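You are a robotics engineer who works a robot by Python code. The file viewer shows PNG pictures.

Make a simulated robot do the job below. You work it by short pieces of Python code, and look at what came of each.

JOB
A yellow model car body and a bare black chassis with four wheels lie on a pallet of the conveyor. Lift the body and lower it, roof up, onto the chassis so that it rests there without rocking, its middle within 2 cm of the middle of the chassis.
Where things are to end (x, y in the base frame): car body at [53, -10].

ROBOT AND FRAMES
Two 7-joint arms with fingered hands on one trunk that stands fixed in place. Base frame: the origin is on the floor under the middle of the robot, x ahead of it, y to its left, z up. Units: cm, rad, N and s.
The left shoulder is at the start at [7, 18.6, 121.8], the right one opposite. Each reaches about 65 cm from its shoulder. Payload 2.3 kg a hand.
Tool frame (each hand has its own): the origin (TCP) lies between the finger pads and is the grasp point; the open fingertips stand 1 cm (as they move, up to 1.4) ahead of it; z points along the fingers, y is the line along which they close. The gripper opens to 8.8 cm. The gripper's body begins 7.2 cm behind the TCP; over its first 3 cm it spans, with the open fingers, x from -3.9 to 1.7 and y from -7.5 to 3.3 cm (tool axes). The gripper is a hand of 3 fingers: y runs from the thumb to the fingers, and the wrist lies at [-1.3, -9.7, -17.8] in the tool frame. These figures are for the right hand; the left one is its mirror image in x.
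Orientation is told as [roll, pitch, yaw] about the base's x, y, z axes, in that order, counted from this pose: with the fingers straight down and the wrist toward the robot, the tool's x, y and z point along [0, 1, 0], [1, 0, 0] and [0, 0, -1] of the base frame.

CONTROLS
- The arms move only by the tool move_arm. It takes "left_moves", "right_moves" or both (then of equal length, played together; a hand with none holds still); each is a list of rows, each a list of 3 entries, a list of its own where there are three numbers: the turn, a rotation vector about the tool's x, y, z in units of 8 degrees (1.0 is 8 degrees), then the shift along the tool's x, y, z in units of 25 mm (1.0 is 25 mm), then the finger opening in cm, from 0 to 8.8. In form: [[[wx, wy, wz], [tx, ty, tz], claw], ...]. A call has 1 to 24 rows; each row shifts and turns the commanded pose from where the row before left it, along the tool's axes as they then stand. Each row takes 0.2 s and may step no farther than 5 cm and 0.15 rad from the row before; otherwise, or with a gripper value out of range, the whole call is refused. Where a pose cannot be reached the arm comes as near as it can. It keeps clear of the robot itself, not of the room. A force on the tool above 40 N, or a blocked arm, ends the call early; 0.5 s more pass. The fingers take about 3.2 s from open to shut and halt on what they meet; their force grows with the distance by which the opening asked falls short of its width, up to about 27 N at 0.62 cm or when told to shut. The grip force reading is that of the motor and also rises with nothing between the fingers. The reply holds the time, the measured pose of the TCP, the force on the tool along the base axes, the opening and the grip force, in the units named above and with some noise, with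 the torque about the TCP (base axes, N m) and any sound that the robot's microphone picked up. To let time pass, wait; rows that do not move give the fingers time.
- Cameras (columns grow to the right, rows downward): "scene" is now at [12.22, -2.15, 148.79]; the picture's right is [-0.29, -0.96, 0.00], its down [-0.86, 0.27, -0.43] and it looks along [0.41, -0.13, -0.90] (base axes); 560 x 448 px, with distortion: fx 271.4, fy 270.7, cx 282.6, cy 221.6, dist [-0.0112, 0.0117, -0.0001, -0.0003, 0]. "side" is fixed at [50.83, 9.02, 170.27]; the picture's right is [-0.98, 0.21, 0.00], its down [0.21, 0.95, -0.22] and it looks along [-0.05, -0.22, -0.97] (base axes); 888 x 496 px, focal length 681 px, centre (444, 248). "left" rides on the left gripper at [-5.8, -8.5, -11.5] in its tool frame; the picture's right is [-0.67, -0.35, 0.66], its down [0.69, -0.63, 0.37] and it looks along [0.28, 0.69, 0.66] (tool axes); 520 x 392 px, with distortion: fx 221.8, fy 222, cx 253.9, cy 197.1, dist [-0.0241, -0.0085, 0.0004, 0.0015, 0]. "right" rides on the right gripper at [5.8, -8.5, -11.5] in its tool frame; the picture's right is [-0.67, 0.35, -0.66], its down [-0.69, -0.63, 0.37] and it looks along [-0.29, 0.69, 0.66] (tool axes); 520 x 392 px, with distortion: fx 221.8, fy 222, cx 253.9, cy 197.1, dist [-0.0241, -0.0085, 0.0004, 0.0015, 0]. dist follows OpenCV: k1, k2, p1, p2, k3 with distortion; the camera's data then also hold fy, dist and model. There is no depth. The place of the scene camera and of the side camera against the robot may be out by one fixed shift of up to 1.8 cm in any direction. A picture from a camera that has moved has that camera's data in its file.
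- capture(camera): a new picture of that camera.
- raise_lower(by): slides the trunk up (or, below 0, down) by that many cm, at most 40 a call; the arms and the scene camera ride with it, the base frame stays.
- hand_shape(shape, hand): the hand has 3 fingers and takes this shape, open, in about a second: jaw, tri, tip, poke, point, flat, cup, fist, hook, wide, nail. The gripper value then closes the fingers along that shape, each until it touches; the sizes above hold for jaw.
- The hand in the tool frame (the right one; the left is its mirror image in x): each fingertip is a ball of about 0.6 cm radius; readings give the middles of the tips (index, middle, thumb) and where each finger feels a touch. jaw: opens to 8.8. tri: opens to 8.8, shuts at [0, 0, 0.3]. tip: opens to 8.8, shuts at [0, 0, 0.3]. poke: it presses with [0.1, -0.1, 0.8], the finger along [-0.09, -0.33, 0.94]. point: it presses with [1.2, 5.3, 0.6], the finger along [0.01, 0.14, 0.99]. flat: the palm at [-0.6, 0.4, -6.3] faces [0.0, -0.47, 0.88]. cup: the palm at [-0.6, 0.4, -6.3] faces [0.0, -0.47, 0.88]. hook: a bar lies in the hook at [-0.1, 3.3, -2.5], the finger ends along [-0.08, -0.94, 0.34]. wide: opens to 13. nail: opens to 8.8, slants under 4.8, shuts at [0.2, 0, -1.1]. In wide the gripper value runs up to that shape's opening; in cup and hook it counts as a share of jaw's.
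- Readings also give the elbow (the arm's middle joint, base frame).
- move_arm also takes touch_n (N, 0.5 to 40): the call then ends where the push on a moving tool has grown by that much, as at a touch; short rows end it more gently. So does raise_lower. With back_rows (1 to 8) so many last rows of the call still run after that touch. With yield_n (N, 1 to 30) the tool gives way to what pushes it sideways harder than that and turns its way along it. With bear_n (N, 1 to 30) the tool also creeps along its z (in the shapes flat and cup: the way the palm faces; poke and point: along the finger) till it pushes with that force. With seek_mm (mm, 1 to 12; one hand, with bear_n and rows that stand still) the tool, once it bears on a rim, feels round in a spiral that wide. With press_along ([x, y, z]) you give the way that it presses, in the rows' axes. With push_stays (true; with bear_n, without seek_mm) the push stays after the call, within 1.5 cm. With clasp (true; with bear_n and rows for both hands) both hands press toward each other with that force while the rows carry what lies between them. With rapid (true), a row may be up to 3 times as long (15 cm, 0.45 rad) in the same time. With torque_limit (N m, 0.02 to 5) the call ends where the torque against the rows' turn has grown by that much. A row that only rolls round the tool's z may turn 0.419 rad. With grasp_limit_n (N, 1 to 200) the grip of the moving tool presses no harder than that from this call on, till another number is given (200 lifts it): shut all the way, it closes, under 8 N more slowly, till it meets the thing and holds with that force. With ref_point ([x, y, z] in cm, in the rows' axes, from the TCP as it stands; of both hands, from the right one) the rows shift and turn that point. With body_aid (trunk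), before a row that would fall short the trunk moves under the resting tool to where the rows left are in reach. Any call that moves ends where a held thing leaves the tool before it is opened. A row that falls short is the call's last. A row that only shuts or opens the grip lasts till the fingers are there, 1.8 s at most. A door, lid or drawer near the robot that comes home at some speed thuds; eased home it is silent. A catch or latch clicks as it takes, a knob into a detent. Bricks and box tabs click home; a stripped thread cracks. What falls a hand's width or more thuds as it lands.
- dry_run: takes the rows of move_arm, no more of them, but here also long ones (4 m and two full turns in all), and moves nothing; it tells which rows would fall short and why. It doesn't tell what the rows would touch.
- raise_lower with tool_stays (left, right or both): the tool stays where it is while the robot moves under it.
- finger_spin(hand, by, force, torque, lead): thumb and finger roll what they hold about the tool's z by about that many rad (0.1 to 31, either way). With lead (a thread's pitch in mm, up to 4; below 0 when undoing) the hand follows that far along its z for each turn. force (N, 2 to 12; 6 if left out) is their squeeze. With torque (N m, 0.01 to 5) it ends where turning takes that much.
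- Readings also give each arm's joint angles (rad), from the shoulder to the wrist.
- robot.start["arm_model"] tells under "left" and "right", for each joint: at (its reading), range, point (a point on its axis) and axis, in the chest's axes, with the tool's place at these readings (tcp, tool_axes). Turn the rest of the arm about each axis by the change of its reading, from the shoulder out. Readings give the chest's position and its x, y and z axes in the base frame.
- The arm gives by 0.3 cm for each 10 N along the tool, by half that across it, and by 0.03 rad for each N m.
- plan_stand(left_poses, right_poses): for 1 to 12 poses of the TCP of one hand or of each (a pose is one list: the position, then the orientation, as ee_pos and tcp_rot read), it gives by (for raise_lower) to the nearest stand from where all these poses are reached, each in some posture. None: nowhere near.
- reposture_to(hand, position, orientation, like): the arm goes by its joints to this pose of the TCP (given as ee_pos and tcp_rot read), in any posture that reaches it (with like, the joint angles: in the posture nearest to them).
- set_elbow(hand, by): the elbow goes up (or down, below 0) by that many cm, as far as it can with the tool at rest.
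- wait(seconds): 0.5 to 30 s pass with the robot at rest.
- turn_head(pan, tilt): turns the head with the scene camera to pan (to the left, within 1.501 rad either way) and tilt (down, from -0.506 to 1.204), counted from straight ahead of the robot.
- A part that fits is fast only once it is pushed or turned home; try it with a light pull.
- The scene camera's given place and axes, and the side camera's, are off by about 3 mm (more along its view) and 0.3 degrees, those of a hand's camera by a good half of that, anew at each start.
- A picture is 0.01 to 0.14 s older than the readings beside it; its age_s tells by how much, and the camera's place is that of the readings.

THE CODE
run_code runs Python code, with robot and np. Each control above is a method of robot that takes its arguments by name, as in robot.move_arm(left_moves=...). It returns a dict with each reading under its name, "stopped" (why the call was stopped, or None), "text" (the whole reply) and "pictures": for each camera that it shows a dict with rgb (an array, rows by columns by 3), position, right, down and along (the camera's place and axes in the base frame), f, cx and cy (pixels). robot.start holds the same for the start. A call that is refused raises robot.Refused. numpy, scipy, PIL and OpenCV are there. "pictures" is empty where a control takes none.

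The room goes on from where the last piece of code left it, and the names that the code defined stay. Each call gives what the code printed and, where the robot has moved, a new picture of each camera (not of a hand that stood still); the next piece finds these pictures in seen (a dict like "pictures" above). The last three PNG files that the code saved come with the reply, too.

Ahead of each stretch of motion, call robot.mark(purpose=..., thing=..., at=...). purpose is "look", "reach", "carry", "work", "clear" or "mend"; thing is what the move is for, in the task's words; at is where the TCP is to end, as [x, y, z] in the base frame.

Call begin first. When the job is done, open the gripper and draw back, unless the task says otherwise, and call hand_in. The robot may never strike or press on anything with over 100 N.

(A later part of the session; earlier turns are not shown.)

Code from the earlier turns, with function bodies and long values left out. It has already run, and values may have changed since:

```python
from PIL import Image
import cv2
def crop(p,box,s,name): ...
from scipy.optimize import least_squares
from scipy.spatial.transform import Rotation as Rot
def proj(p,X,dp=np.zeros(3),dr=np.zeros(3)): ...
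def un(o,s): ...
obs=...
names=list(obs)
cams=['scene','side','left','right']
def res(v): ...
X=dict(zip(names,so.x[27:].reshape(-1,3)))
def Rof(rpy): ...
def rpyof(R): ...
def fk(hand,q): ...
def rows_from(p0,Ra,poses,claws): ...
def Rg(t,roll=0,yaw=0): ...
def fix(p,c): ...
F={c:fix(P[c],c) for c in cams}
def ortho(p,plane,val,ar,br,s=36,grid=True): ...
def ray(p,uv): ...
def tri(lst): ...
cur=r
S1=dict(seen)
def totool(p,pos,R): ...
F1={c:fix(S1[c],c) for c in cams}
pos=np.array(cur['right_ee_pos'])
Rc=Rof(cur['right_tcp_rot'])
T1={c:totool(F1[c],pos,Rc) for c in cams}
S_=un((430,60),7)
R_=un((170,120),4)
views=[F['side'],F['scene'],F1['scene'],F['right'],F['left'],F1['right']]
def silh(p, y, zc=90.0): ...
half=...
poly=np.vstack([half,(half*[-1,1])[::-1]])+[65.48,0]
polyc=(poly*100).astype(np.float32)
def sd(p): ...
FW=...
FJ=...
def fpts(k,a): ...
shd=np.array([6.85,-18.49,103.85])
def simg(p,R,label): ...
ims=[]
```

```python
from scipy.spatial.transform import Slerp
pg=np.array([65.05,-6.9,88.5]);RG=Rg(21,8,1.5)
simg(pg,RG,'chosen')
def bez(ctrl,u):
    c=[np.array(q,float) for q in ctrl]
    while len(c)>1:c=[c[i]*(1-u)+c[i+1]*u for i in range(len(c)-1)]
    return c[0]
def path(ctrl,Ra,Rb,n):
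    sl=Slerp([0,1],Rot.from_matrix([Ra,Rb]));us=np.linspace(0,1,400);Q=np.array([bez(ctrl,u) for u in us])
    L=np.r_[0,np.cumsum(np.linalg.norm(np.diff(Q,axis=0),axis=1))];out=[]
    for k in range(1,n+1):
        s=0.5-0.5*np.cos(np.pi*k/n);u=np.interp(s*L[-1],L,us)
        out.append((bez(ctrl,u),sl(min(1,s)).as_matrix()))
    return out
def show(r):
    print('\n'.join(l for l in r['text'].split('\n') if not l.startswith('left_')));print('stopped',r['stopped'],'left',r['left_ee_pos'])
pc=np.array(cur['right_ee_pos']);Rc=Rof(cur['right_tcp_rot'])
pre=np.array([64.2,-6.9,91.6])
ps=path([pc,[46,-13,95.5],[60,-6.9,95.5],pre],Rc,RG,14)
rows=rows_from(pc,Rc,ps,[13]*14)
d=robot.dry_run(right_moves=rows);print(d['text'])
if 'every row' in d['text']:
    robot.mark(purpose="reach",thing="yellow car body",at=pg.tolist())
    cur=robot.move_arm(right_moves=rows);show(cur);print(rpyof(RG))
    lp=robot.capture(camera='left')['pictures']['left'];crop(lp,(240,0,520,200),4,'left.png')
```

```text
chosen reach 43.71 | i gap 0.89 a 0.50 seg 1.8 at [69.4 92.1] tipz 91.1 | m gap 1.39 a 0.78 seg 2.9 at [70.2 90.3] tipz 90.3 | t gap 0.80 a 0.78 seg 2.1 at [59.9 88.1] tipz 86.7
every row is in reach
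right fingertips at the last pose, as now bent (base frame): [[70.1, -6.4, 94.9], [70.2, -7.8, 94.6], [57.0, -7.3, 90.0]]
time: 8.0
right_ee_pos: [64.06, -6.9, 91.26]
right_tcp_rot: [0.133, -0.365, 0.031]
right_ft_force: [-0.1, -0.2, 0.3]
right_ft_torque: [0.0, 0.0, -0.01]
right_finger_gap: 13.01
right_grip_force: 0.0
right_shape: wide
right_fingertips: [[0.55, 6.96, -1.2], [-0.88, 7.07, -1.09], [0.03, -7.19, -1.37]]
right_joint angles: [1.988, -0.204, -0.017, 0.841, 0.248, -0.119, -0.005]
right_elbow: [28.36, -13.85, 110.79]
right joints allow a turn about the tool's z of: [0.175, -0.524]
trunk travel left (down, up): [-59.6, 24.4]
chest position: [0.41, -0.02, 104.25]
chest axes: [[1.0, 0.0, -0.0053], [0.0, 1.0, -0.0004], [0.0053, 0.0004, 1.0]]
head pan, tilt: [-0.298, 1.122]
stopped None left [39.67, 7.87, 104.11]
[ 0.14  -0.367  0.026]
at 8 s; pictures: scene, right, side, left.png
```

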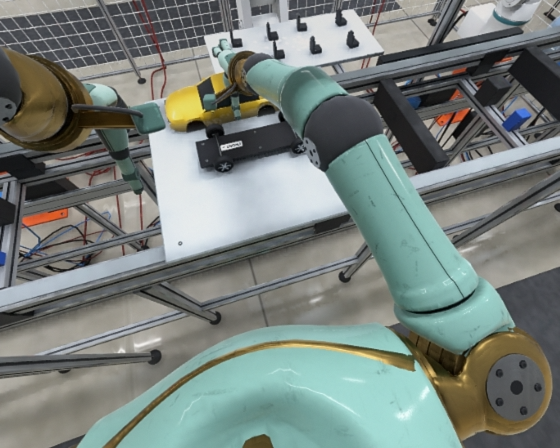

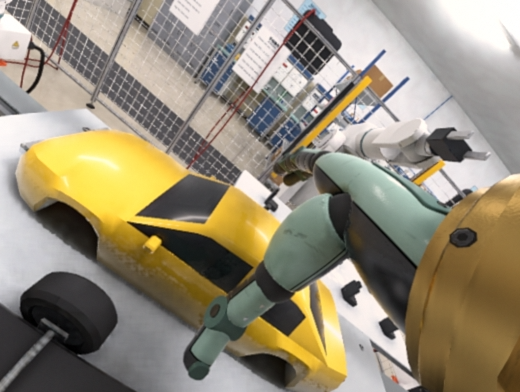

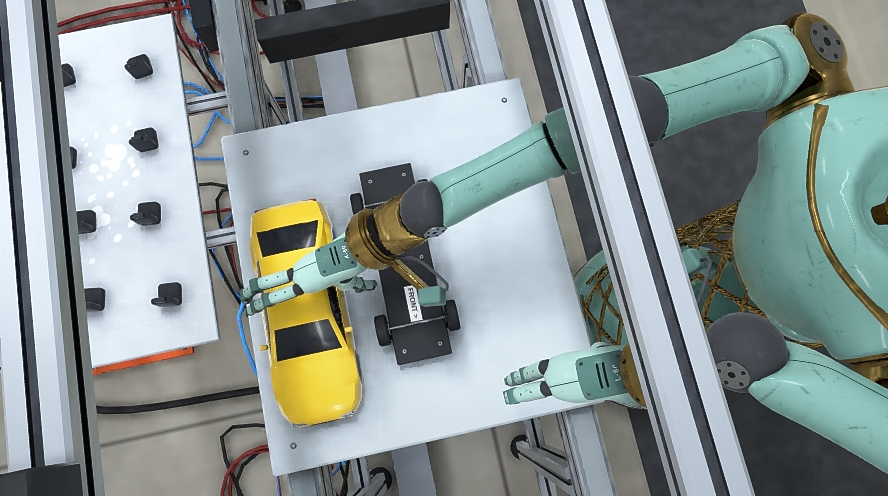

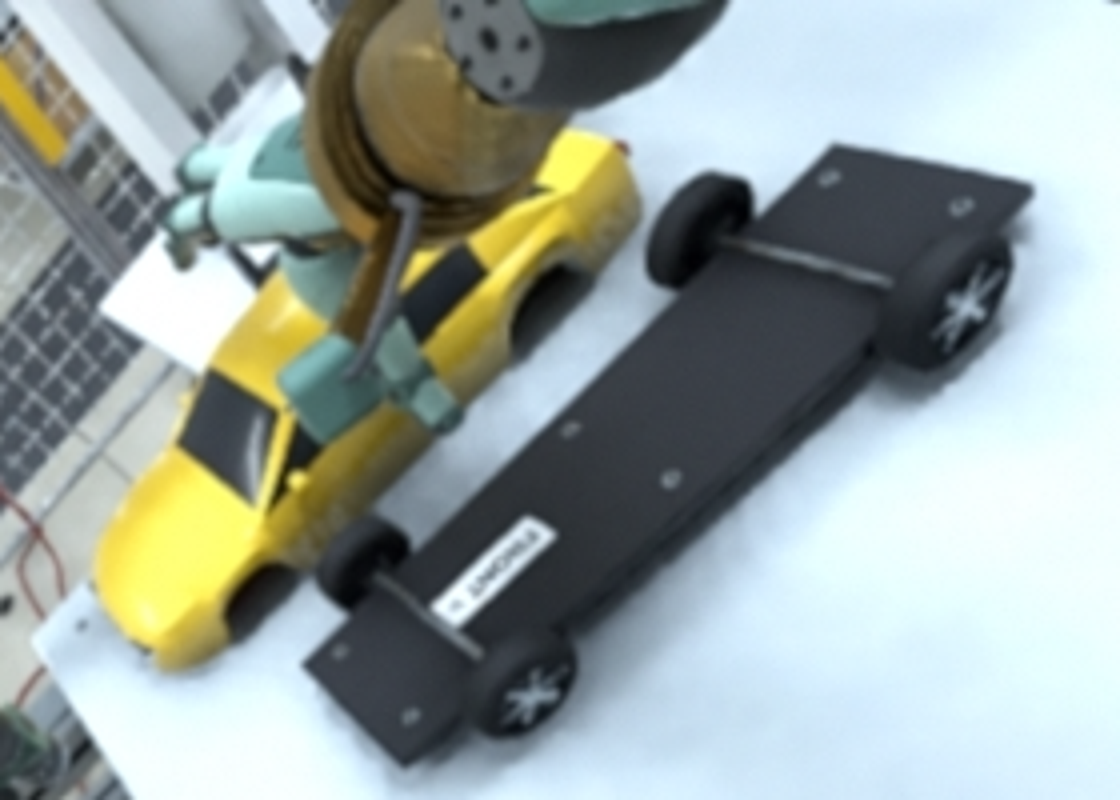

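```python
S2=dict(seen);S2['left']=lp;F2={c:fix(S2[c],c) for c in cams};r2=cur
def overlay(p,pts,box,s,name,lines=()):
    im=np.array(Image.fromarray(p['rgb']).crop(box).resize(((box[2]-box[0])*s,(box[3]-box[1])*s),Image.BICUBIC))
    for q in proj(p,np.array(pts)):
        cv2.circle(im,(int((q[0]+.5-box[0])*s),int((q[1]+.5-box[1])*s)),3,(255,0,0),-1)
    for L in lines:
        uv=(proj(p,np.array(L))+.5-box[:2])*s;cv2.polylines(im,[uv.astype(np.int32)],False,(0,200,255),1)
    Image.fromarray(im).save(name)
bn=[n for n in names if n[:2] in('w_','r_','b_','mi')]
overlay(F2['right'],[X[n] for n in bn]+[X['p_fl']],(0,100,380,392),3,'right.png',lines=[[[60.6,y,85.9] for y in np.linspace(-12.2,-0.4,10)]])
ft=np.array(cur['right_fingertips'])@Rof(cur['right_tcp_rot']).T+cur['right_ee_pos'];print(ft)
overlay(F2['side'],list(ft)+[X[n] for n in bn],(220,190,420,380),5,'side.png')
```

```text
[[70.096 -6.327 94.924]
 [70.349 -7.722 94.684]
 [56.866 -7.275 89.966]]
at 8 s; pictures: right.png, side.png
```

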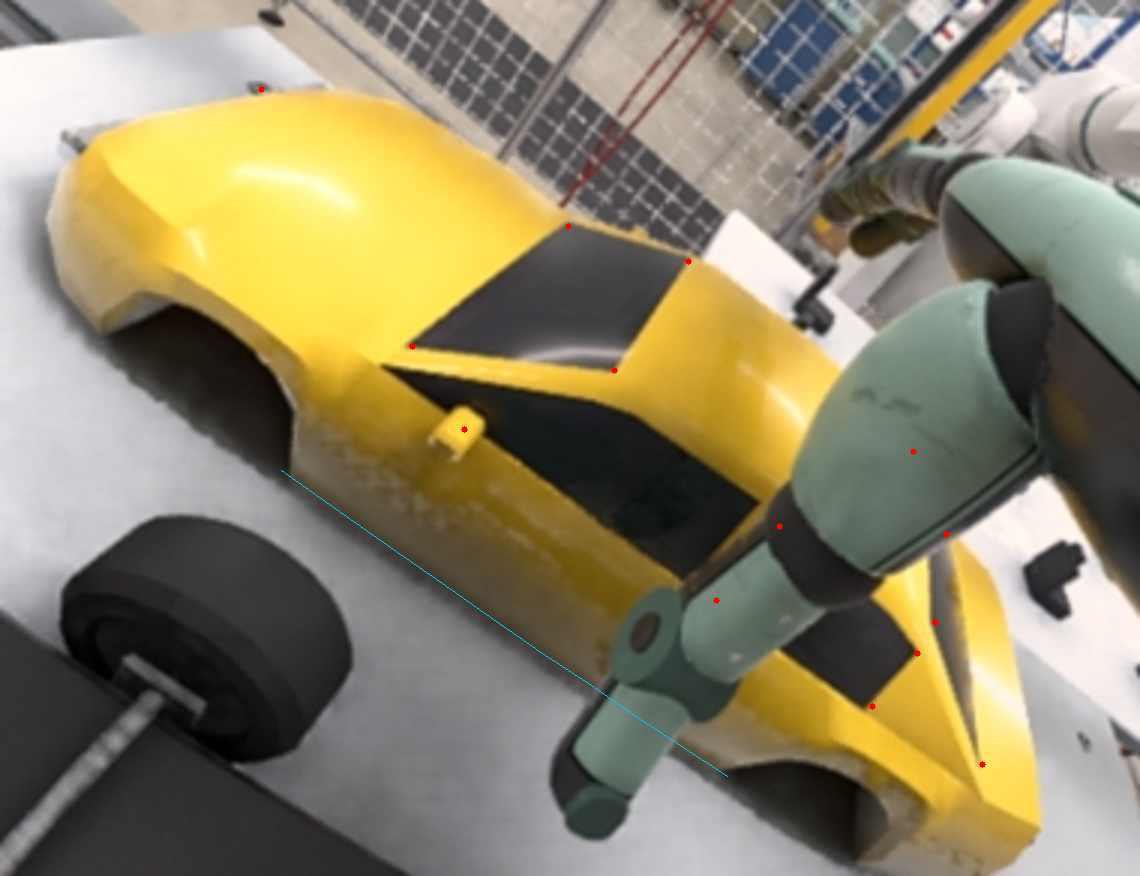

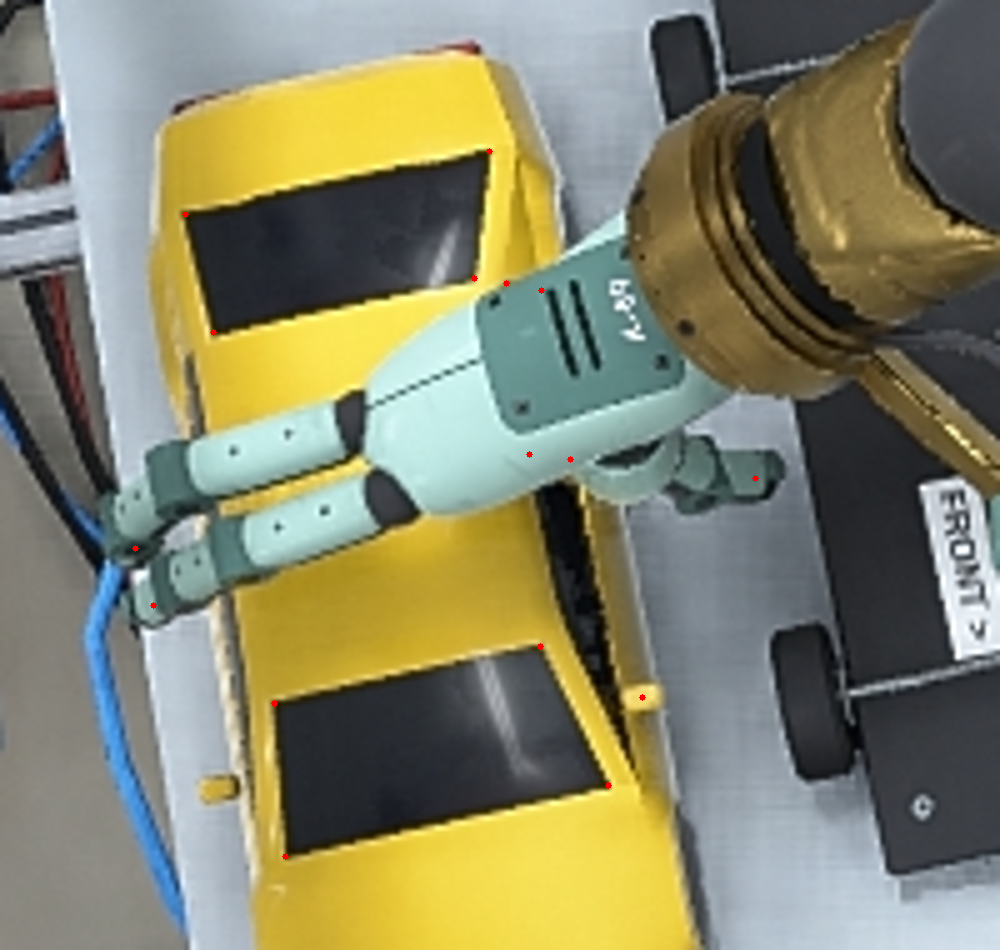

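```python
def here(): return np.array(cur['right_ee_pos']),Rof(cur['right_tcp_rot'])
def tips(): 
    p,R=here();return np.array(cur['right_fingertips'])@R.T+p
pc,Rc=here();pg=np.array([65.1,-6.75,88.55])
ps=path([pc,[65.0,-6.8,90.4],pg],Rc,Rc,6)
rows=rows_from(pc,Rc,ps,[13]*6)
d=robot.dry_run(right_moves=rows);print(d['text'])
if 'every row' in d['text']:
    robot.mark(purpose="reach",thing="yellow car body",at=pg.tolist())
    cur=robot.move_arm(right_moves=rows,touch_n=4);show(cur);print(tips())
```

```text
every row is in reach
right fingertips at the last pose, as now bent (base frame): [[71.1, -6.3, 92.3], [71.3, -7.6, 92.1], [58.0, -7.1, 87.3]]
time: 10.2
right_ee_pos: [65.2, -6.81, 88.68]
right_tcp_rot: [0.134, -0.366, 0.03]
right_ft_force: [0.3, 0.4, -1.1]
right_ft_torque: [0.0, 0.0, -0.01]
right_finger_gap: 13.01
right_grip_force: 0.1
right_shape: wide
right_fingertips: [[0.55, 6.96, -1.2], [-0.88, 7.07, -1.09], [0.03, -7.19, -1.37]]
right_joint angles: [1.836, -0.211, -0.07, 0.66, 0.246, -0.154, 0.023]
right_elbow: [28.89, -14.14, 107.33]
right joints allow a turn about the tool's z of: [0.175, -0.349]
trunk travel left (down, up): [-59.6, 24.4]
chest position: [0.42, -0.01, 104.25]
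chest axes: [[1.0, 0.0, -0.0054], [0.0, 1.0, -0.0004], [0.0054, 0.0004, 1.0]]
head pan, tilt: [-0.298, 1.122]
stopped None left [39.67, 7.88, 104.11]
[[71.233 -6.244 92.35 ]
 [71.485 -7.64  92.109]
 [58.007 -7.179 87.378]]
at 10 s; pictures: scene, right, side
```

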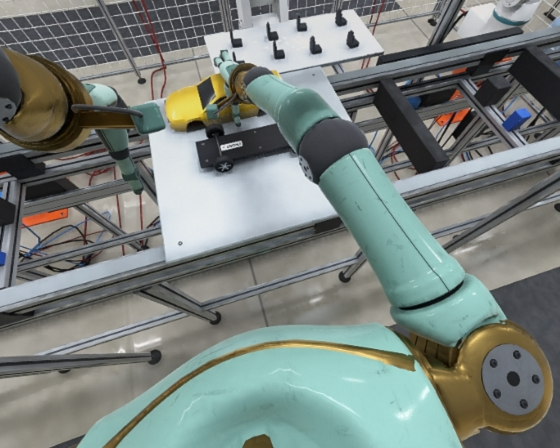

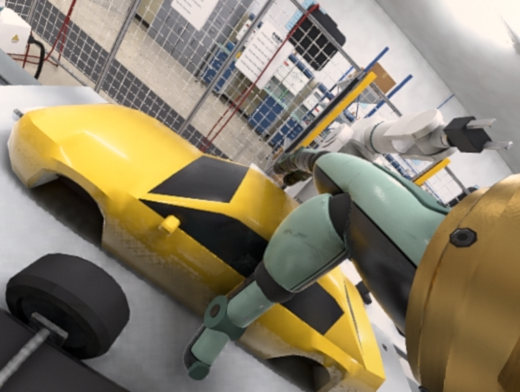

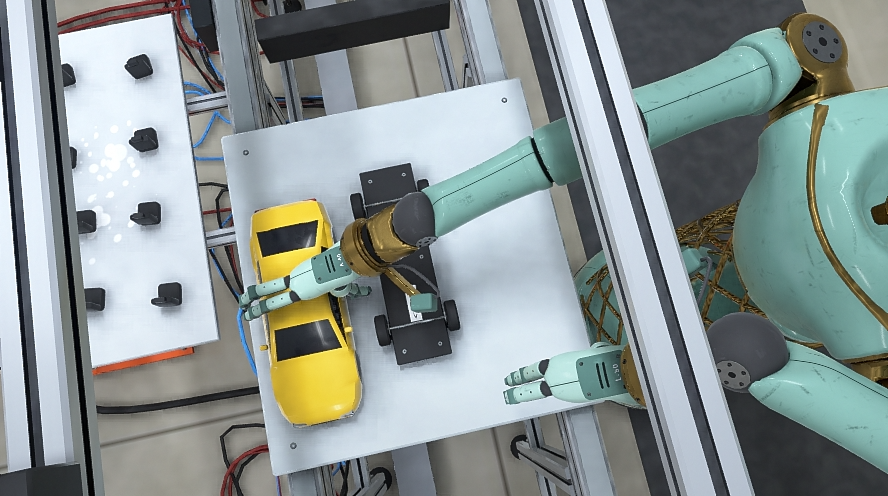

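```python
S3=dict(seen);r3=cur
pc,Rc=here()
rows=rows_from(pc,Rc,[(pc+[0,0,-0.2],Rc)],[12.2])+[[[0,0,0],[0,0,0],8.0]]*4
robot.mark(purpose="reach",thing="yellow car body",at=(pc+[0,0,-0.2]).tolist())
cur=robot.move_arm(right_moves=rows,grasp_limit_n=16);show(cur);print(tips())
sp=robot.capture(camera='side')['pictures']['side']
overlay(fix(sp,'side'),list(tips())+[X[n] for n in bn],(220,190,420,440),4,'side.png')
```

```text
time: 12.4
right_ee_pos: [65.13, -6.76, 89.01]
right_tcp_rot: [0.135, -0.367, 0.031]
right_ft_force: [0.2, 1.1, 5.1]
right_ft_torque: [0.05, 0.02, 0.03]
right_finger_gap: 9.0
right_grip_force: 15.6
right_shape: wide
right_fingertips: [[0.5, 5.18, 0.04], [-0.89, 4.67, 0.34], [0.15, -5.69, -0.21]]
right_touch: [[0.64, 4.15, -1.55], [-0.87, 4.19, 0.41], [0.0, -5.35, -0.25]]
right_joint angles: [1.838, -0.211, -0.07, 0.658, 0.246, -0.155, 0.023]
right_elbow: [29.29, -14.08, 107.53]
right joints allow a turn about the tool's z of: [0.175, -0.349]
trunk travel left (down, up): [-59.6, 24.4]
chest position: [0.47, 0.0, 104.26]
chest axes: [[1.0, 0.0, -0.0039], [0.0, 1.0, -0.0006], [0.0039, 0.0006, 1.0]]
head pan, tilt: [-0.298, 1.122]
stopped in row 2 (right hand): the held thing left the tool; the commanded pose is now the measured one
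stopped stopped in row 2 (right hand): the held thing left the tool; the commanded pose is now the measured one left [39.62, 7.9, 104.12]
[[69.937 -6.11  90.894]
 [69.677 -7.456 90.259]
 [59.736 -6.807 87.181]]
at 12 s; pictures: scene, right, side, side.png
```

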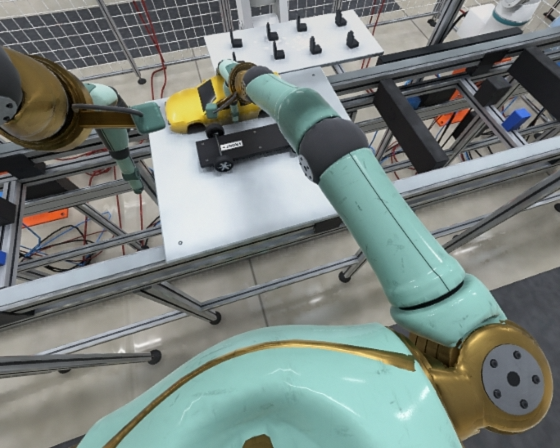

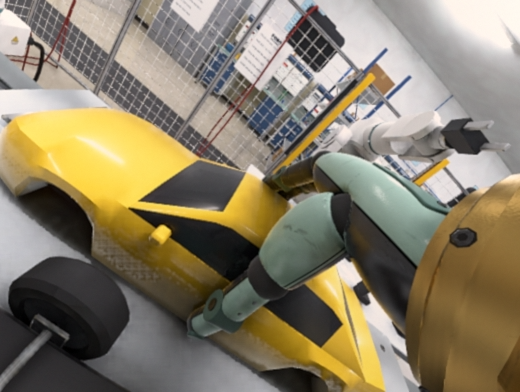

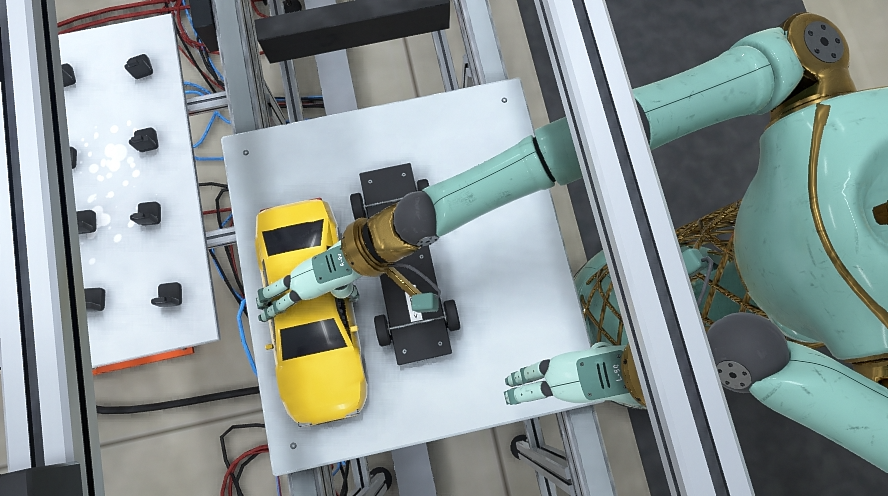

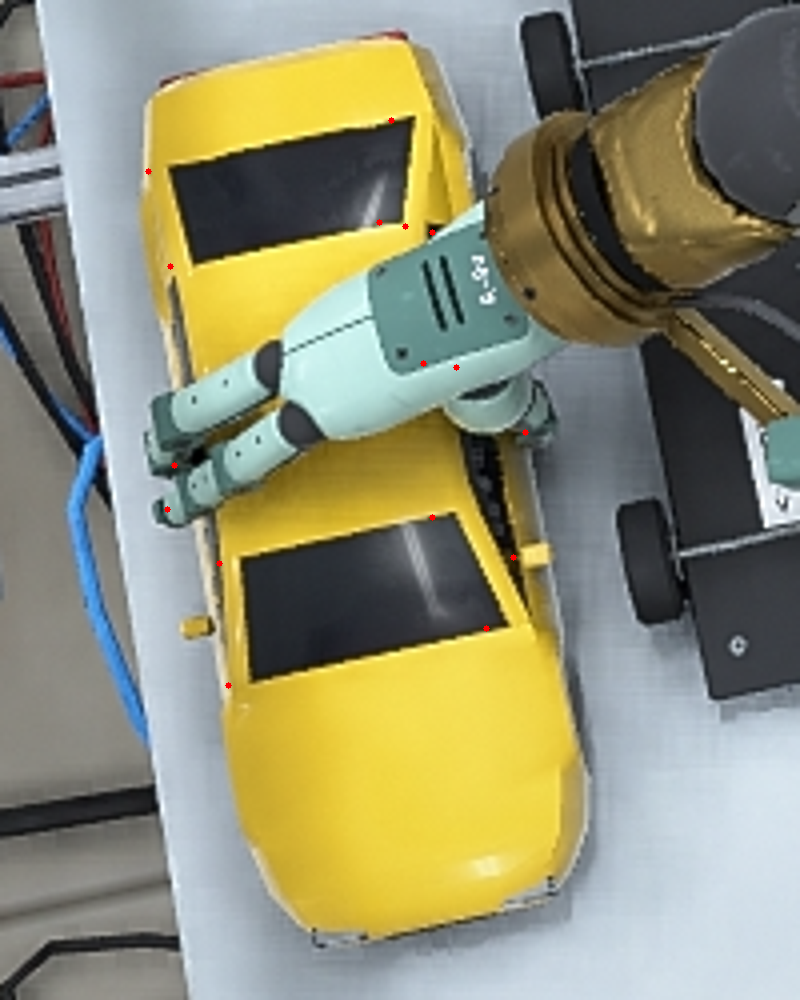

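```python
S4=dict(seen);r4=cur
pc,Rc=here()
ps=[(pc+[0,0,h],Rc) for h in [0.2,0.55,1.0,1.5,2.0,2.4]]
rows=rows_from(pc,Rc,ps,[8.0]*6)
robot.mark(purpose="carry",thing="yellow car body",at=[52.8,-10.3,90.0])
cur=robot.move_arm(right_moves=rows);show(cur);print(tips())
lp=robot.capture(camera='left')['pictures']['left'];crop(lp,(240,0,520,200),4,'left.png')
```

```text
time: 13.9
right_ee_pos: [64.95, -6.77, 91.22]
right_tcp_rot: [0.134, -0.362, 0.029]
right_ft_force: [0.2, 0.4, -1.9]
right_ft_torque: [0.01, -0.01, -0.02]
right_finger_gap: 8.97
right_grip_force: 16.1
right_shape: wide
right_fingertips: [[0.64, 5.19, 0.21], [-0.89, 4.67, 0.34], [0.01, -5.7, -0.12]]
right_touch: [[0.61, 4.09, -1.33], [-0.91, 4.32, 0.4], [-0.01, -5.34, -0.05]]
right_joint angles: [1.913, -0.216, -0.068, 0.696, 0.25, -0.194, 0.03]
right_elbow: [28.98, -14.07, 109.17]
right joints allow a turn about the tool's z of: [0.349, -0.349]
trunk travel left (down, up): [-59.6, 24.4]
chest position: [0.62, -0.05, 104.21]
chest axes: [[1.0, 0.0, -0.0059], [0.0, 1.0, -0.0004], [0.0059, 0.0004, 1.0]]
head pan, tilt: [-0.298, 1.122]
stopped None left [39.68, 7.87, 104.11]
[[69.826 -5.966 92.943]
 [69.501 -7.475 92.448]
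 [59.579 -6.932 89.314]]
at 14 s; pictures: scene, right, side, left.png
```

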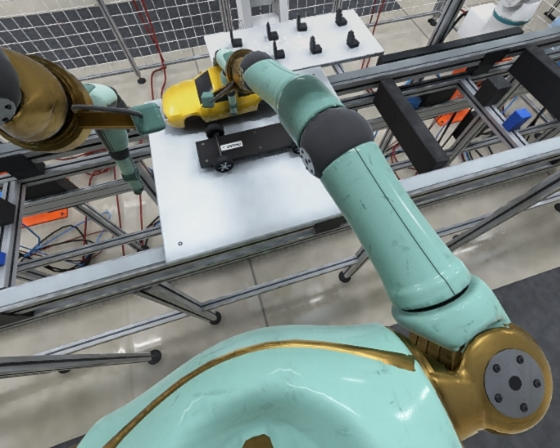

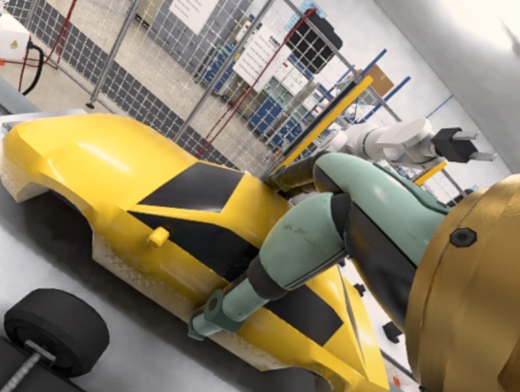

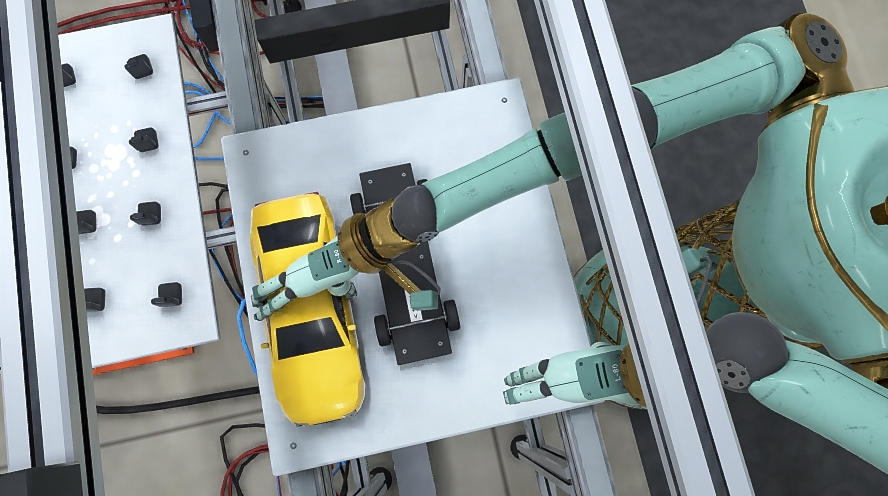

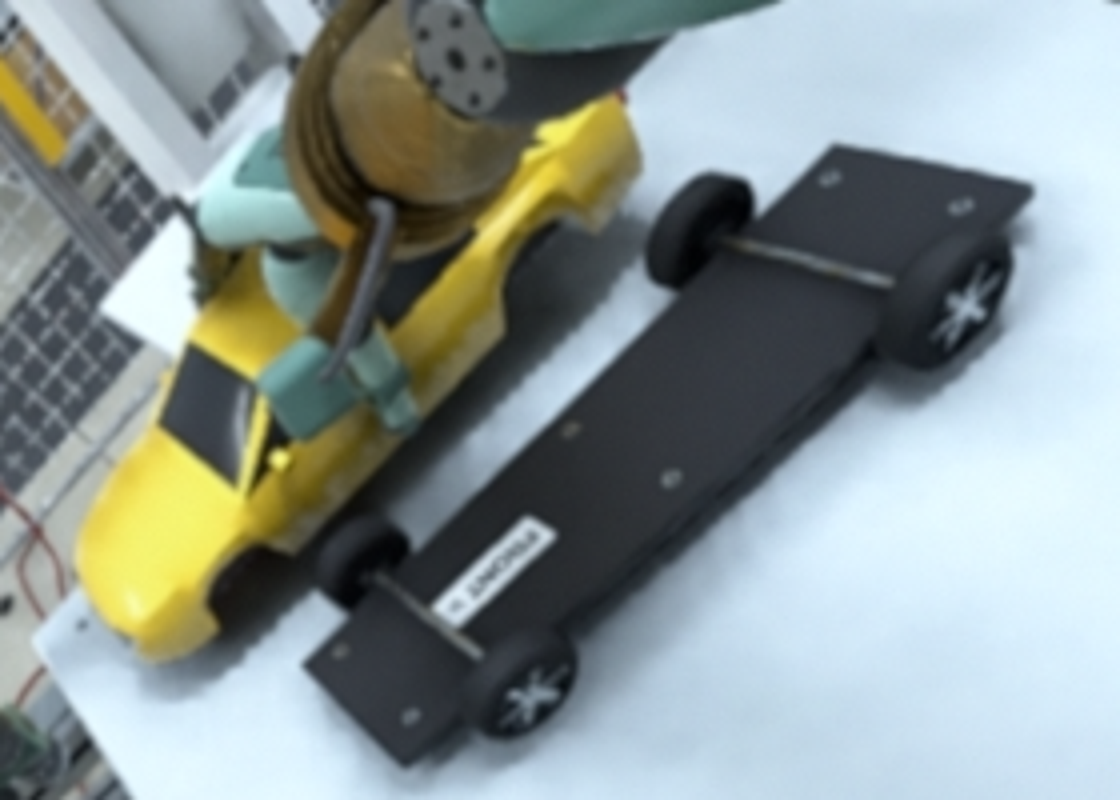

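```python
S5=dict(seen);S5['left']=lp;r5=cur;F5={c:fix(S5[c],c) for c in cams};F3={c:fix(S3[c],c) for c in ['right','side']}
crop(S3['right'],(0,92,400,392),3,'r3.png');crop(S5['right'],(0,92,400,392),3,'r5.png');crop(S5['side'],(230,180,400,440),5,'side.png')
```

```text
at 14 s; pictures: r3.png, r5.png, side.png
```

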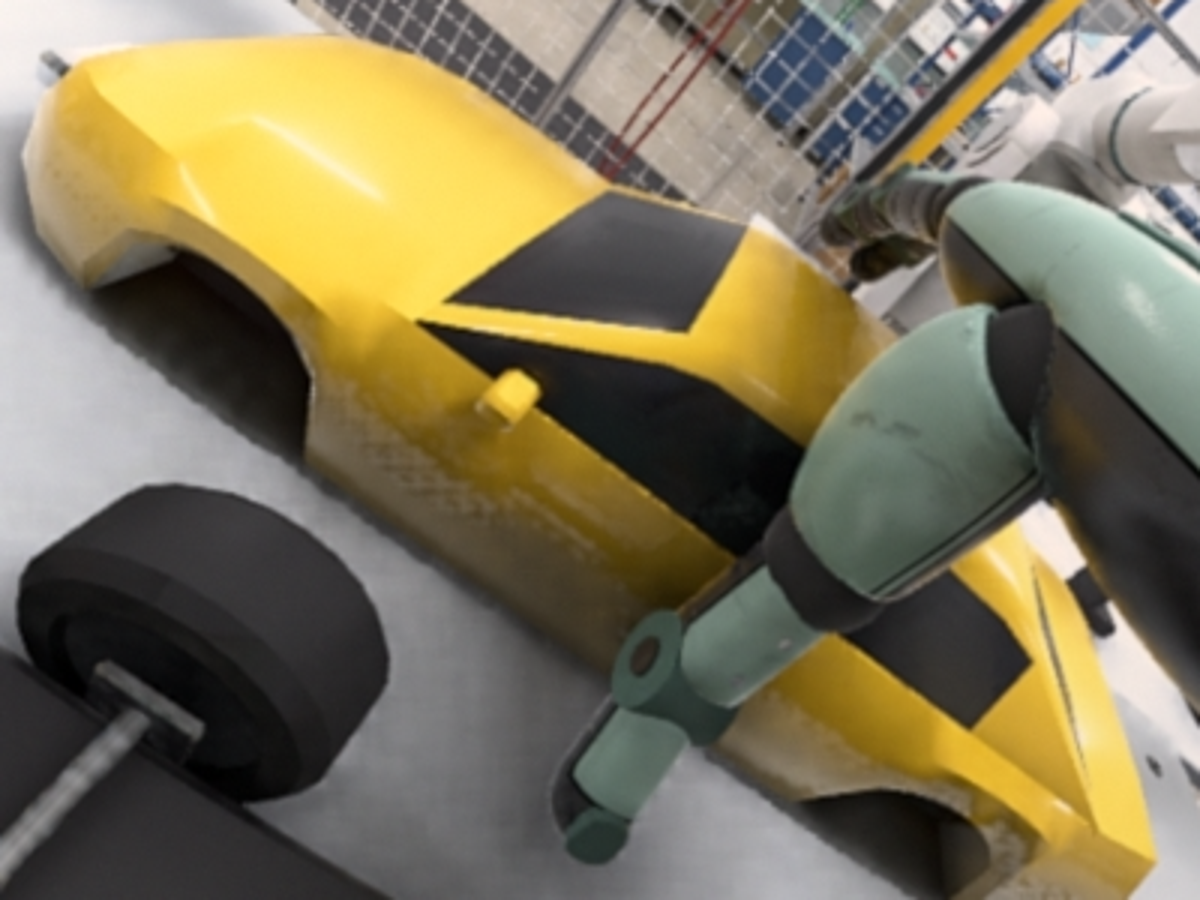

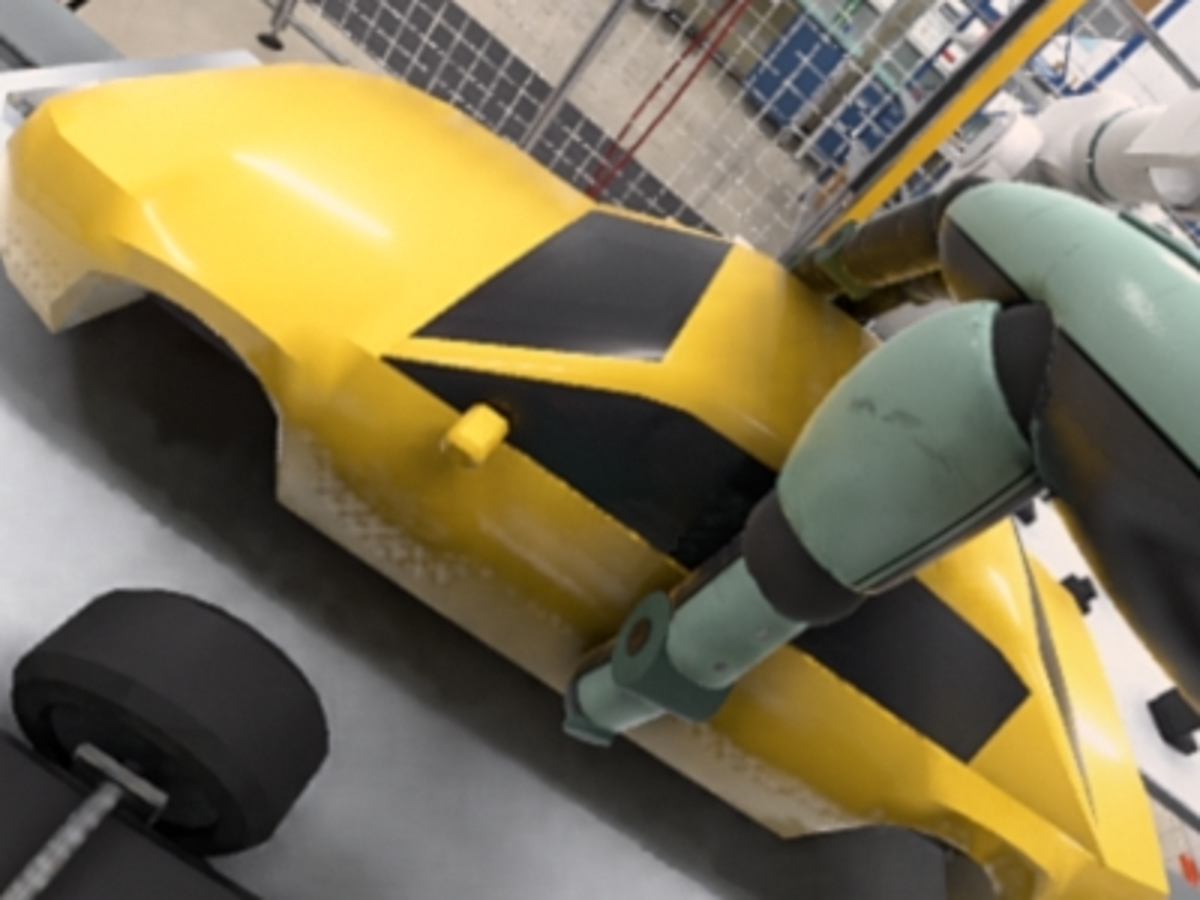

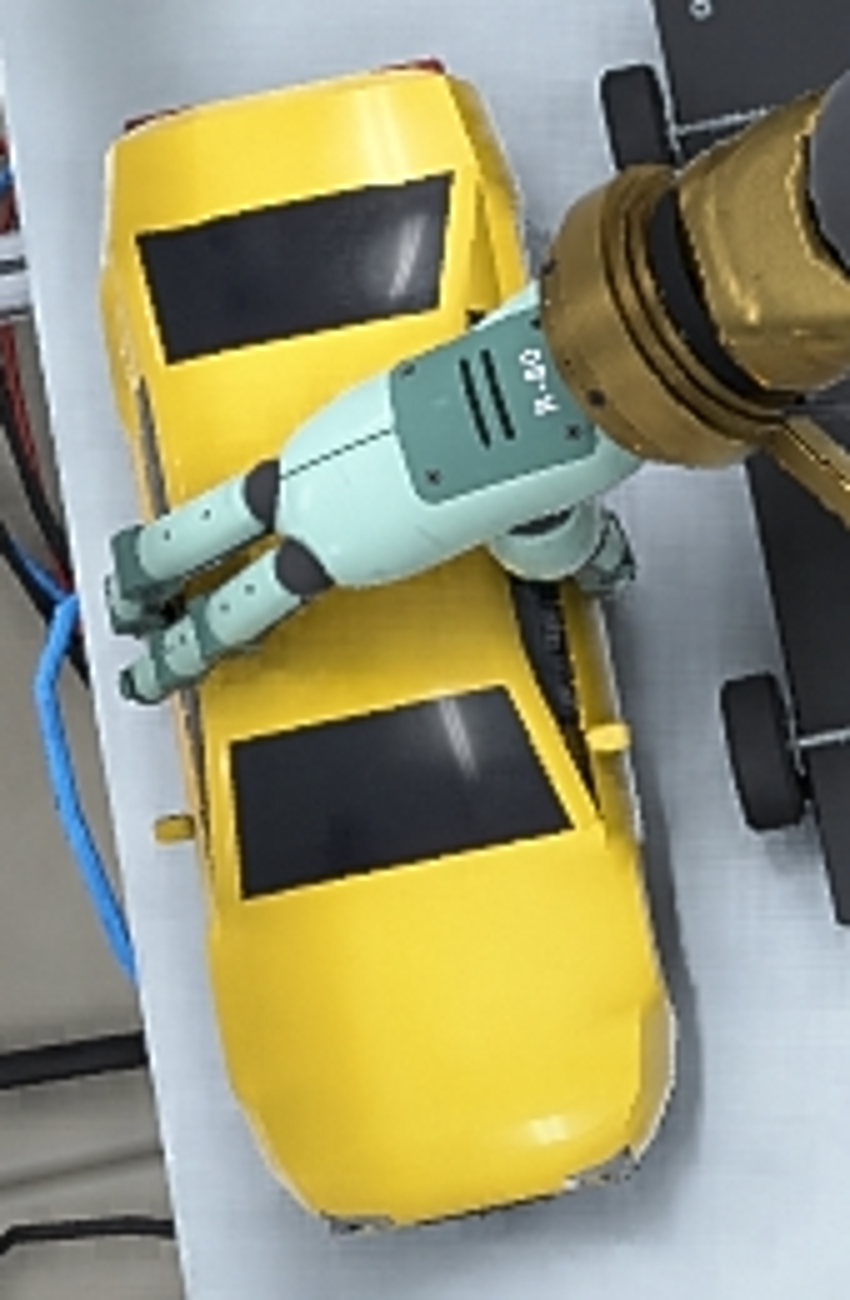

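```python
U=un((0,92),3);V=un((230,180),5)
f3=dict(w_bn=(444,301),w_bf=(609,190),w_tf=(748,226),w_tn=(688,333),b_rw_br=(970,731),b_rw_tr=(1033,662),a_ff=(88,290),a_fr=(304,463),a_rf=(786,802))
MR={}
for n,uv in f3.items():
    d=ray(F3['right'],U(*uv));o=F3['right']['position']
    MR[n]=o+d*((X[n]-o)@d)/(d@d) if n in X else o+d*(85.9-o[2])/d[2]
    print(n,MR[n],MR[n]-X[n] if n in X else '')
MS={}
for n in ['w_tn','w_tf','w_bn','w_bf','r_tn','r_tf','r_bn','r_bf']:
    d=ray(F['side'],obs[n]['side']);o=F['side']['position'];MS[n]=o+d*((X[n]-o)@d)/(d@d)
B0=np.array([65.48,-6.35,85.9])
def fitbody(items,x0):
    def f(v):
        R=Rot.from_rotvec(v[3:]).as_matrix();out=[]
        for p,M,o_,w in items:
            for n,uv in o_.items(): out+=list((proj(p,R@(M[n]-B0)+v[:3])[0]-uv)*w)
        return np.array(out)
    s=least_squares(f,np.r_[x0,0,0,0]);print('body',s.x[:3],'deg',np.degrees(s.x[3:]),'rms',np.sqrt(np.mean(s.fun**2)).round(2));return s.x
o5r={n:U(*uv) for n,uv in dict(w_bn=(410,336),w_bf=(592,209),w_tf=(734,244),w_tn=(662,362),b_rw_br=(966,765),b_rw_tr=(1030,693),a_ff=(54,333),a_fr=(276,498),a_rf=(785,838)).items()}
o5s={n:V(*uv) for n,uv in dict(w_tn=(503,685),w_tf=(229,744),w_bn=(575,829),w_bf=(242,900),r_tn=(438,309),r_tf=(167,365),r_bn=(454,171),r_bf=(136,236)).items()}
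fitbody([(F5['right'],MR,o5r,1)],B0);fitbody([(F5['side'],MS,o5s,1)],B0)
b5=fitbody([(F5['right'],MR,o5r,1),(F5['side'],MS,o5s,1.5)],B0)
```

```text
w_bn [61.616 -0.863 89.634] [-0.022  0.04  -0.015]
w_bf [69.377 -0.828 89.513] [0.043 0.066 0.116]
w_tf [68.65  -4.154 91.584] [0.056 0.009 0.163]
w_tn [62.353 -4.178 91.643] [ 0.006 -0.046  0.02 ]
b_rw_br [ 61.027 -12.836  89.732] [-0.047  0.063 -0.138]
b_rw_tr [ 61.733 -12.891  91.297] [0.048 0.003 0.07 ]
a_ff [60.728  3.776 85.9  ] 
a_fr [60.57  -0.694 85.9  ] 
a_rf [ 60.538 -11.767  85.9  ] 
body [64.872 -6.3   88.113] deg [-1.767 -0.125 -0.114] rms 0.56
body [64.791 -6.323 88.204] deg [-1.745  0.192 -0.348] rms 0.24
body [64.852 -6.314 88.129] deg [-1.808 -0.193 -0.262] rms 0.58
at 14 s; pictures: none, as the robot has not moved
```

```python
pc,Rc=here()
Rb=Rot.from_rotvec(b5[3:]).as_matrix()
off=Rc.T@(b5[:3]-pc)   # body origin in the tool frame
Rt=Rb.T@Rc
goal=np.array([52.43,-10.07,90.5])
bp=path([b5[:3],[64.6,-6.4,93.3],[53,-9.9,93.3],goal],Rc,Rt,14)
ps=[(b-R@off,R) for b,R in bp]
rows=rows_from(pc,Rc,ps,[8.0]*14)
d=robot.dry_run(right_moves=rows);print(d['text'],ps[-1][0],rpyof(Rt))
if 'every row' in d['text']:
    robot.mark(purpose="carry",thing="yellow car body",at=(ps[-1][0]-[0,0,3.2]).tolist())
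    cur=robot.move_arm(right_moves=rows);show(cur)
    S6={c:robot.capture(camera=c)['pictures'][c] for c in cams};F6={c:fix(S6[c],c) for c in cams};r6=cur
    crop(S6['left'],(240,0,520,220),4,'left.png');crop(S6['right'],(0,92,400,392),3,'r6.png');crop(S6['side'],(320,120,490,380),5,'side.png')
```

```text
every row is in reach
right fingertips at the last pose, as now bent (base frame): [[57.4, -9.8, 95.1], [57.2, -11.3, 94.6], [47.2, -10.7, 91.6]] [ 52.54  -10.623  93.575] [ 0.168 -0.359  0.022]
time: 17.5
right_ee_pos: [52.59, -10.5, 93.33]
right_tcp_rot: [0.168, -0.359, 0.025]
right_ft_force: [0.2, -0.3, -1.7]
right_ft_torque: [0.01, 0.02, 0.01]
right_finger_gap: 9.05
right_grip_force: 16.2
right_shape: wide
right_fingertips: [[0.61, 4.88, 0.18], [-0.89, 4.67, 0.34], [0.01, -5.7, -0.12]]
right_touch: [[0.63, 4.12, -1.53], [-0.86, 4.33, 0.41], [0.05, -5.32, -0.07]]
right_joint angles: [2.501, 0.068, 0.204, 1.84, 0.122, 0.344, -0.11]
right_elbow: [22.34, -19.54, 120.6]
right joints allow a turn about the tool's z of: [0.349, -1.745]
trunk travel left (down, up): [-59.6, 24.4]
chest position: [0.52, 0.04, 104.09]
chest axes: [[1.0, 0.0, -0.0049], [0.0, 1.0, 0.0002], [0.0049, -0.0002, 1.0]]
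head pan, tilt: [-0.298, 1.122]
stopped None left [39.67, 7.82, 104.11]
at 18 s; pictures: scene, right, side, left.png, r6.png, side.png
```

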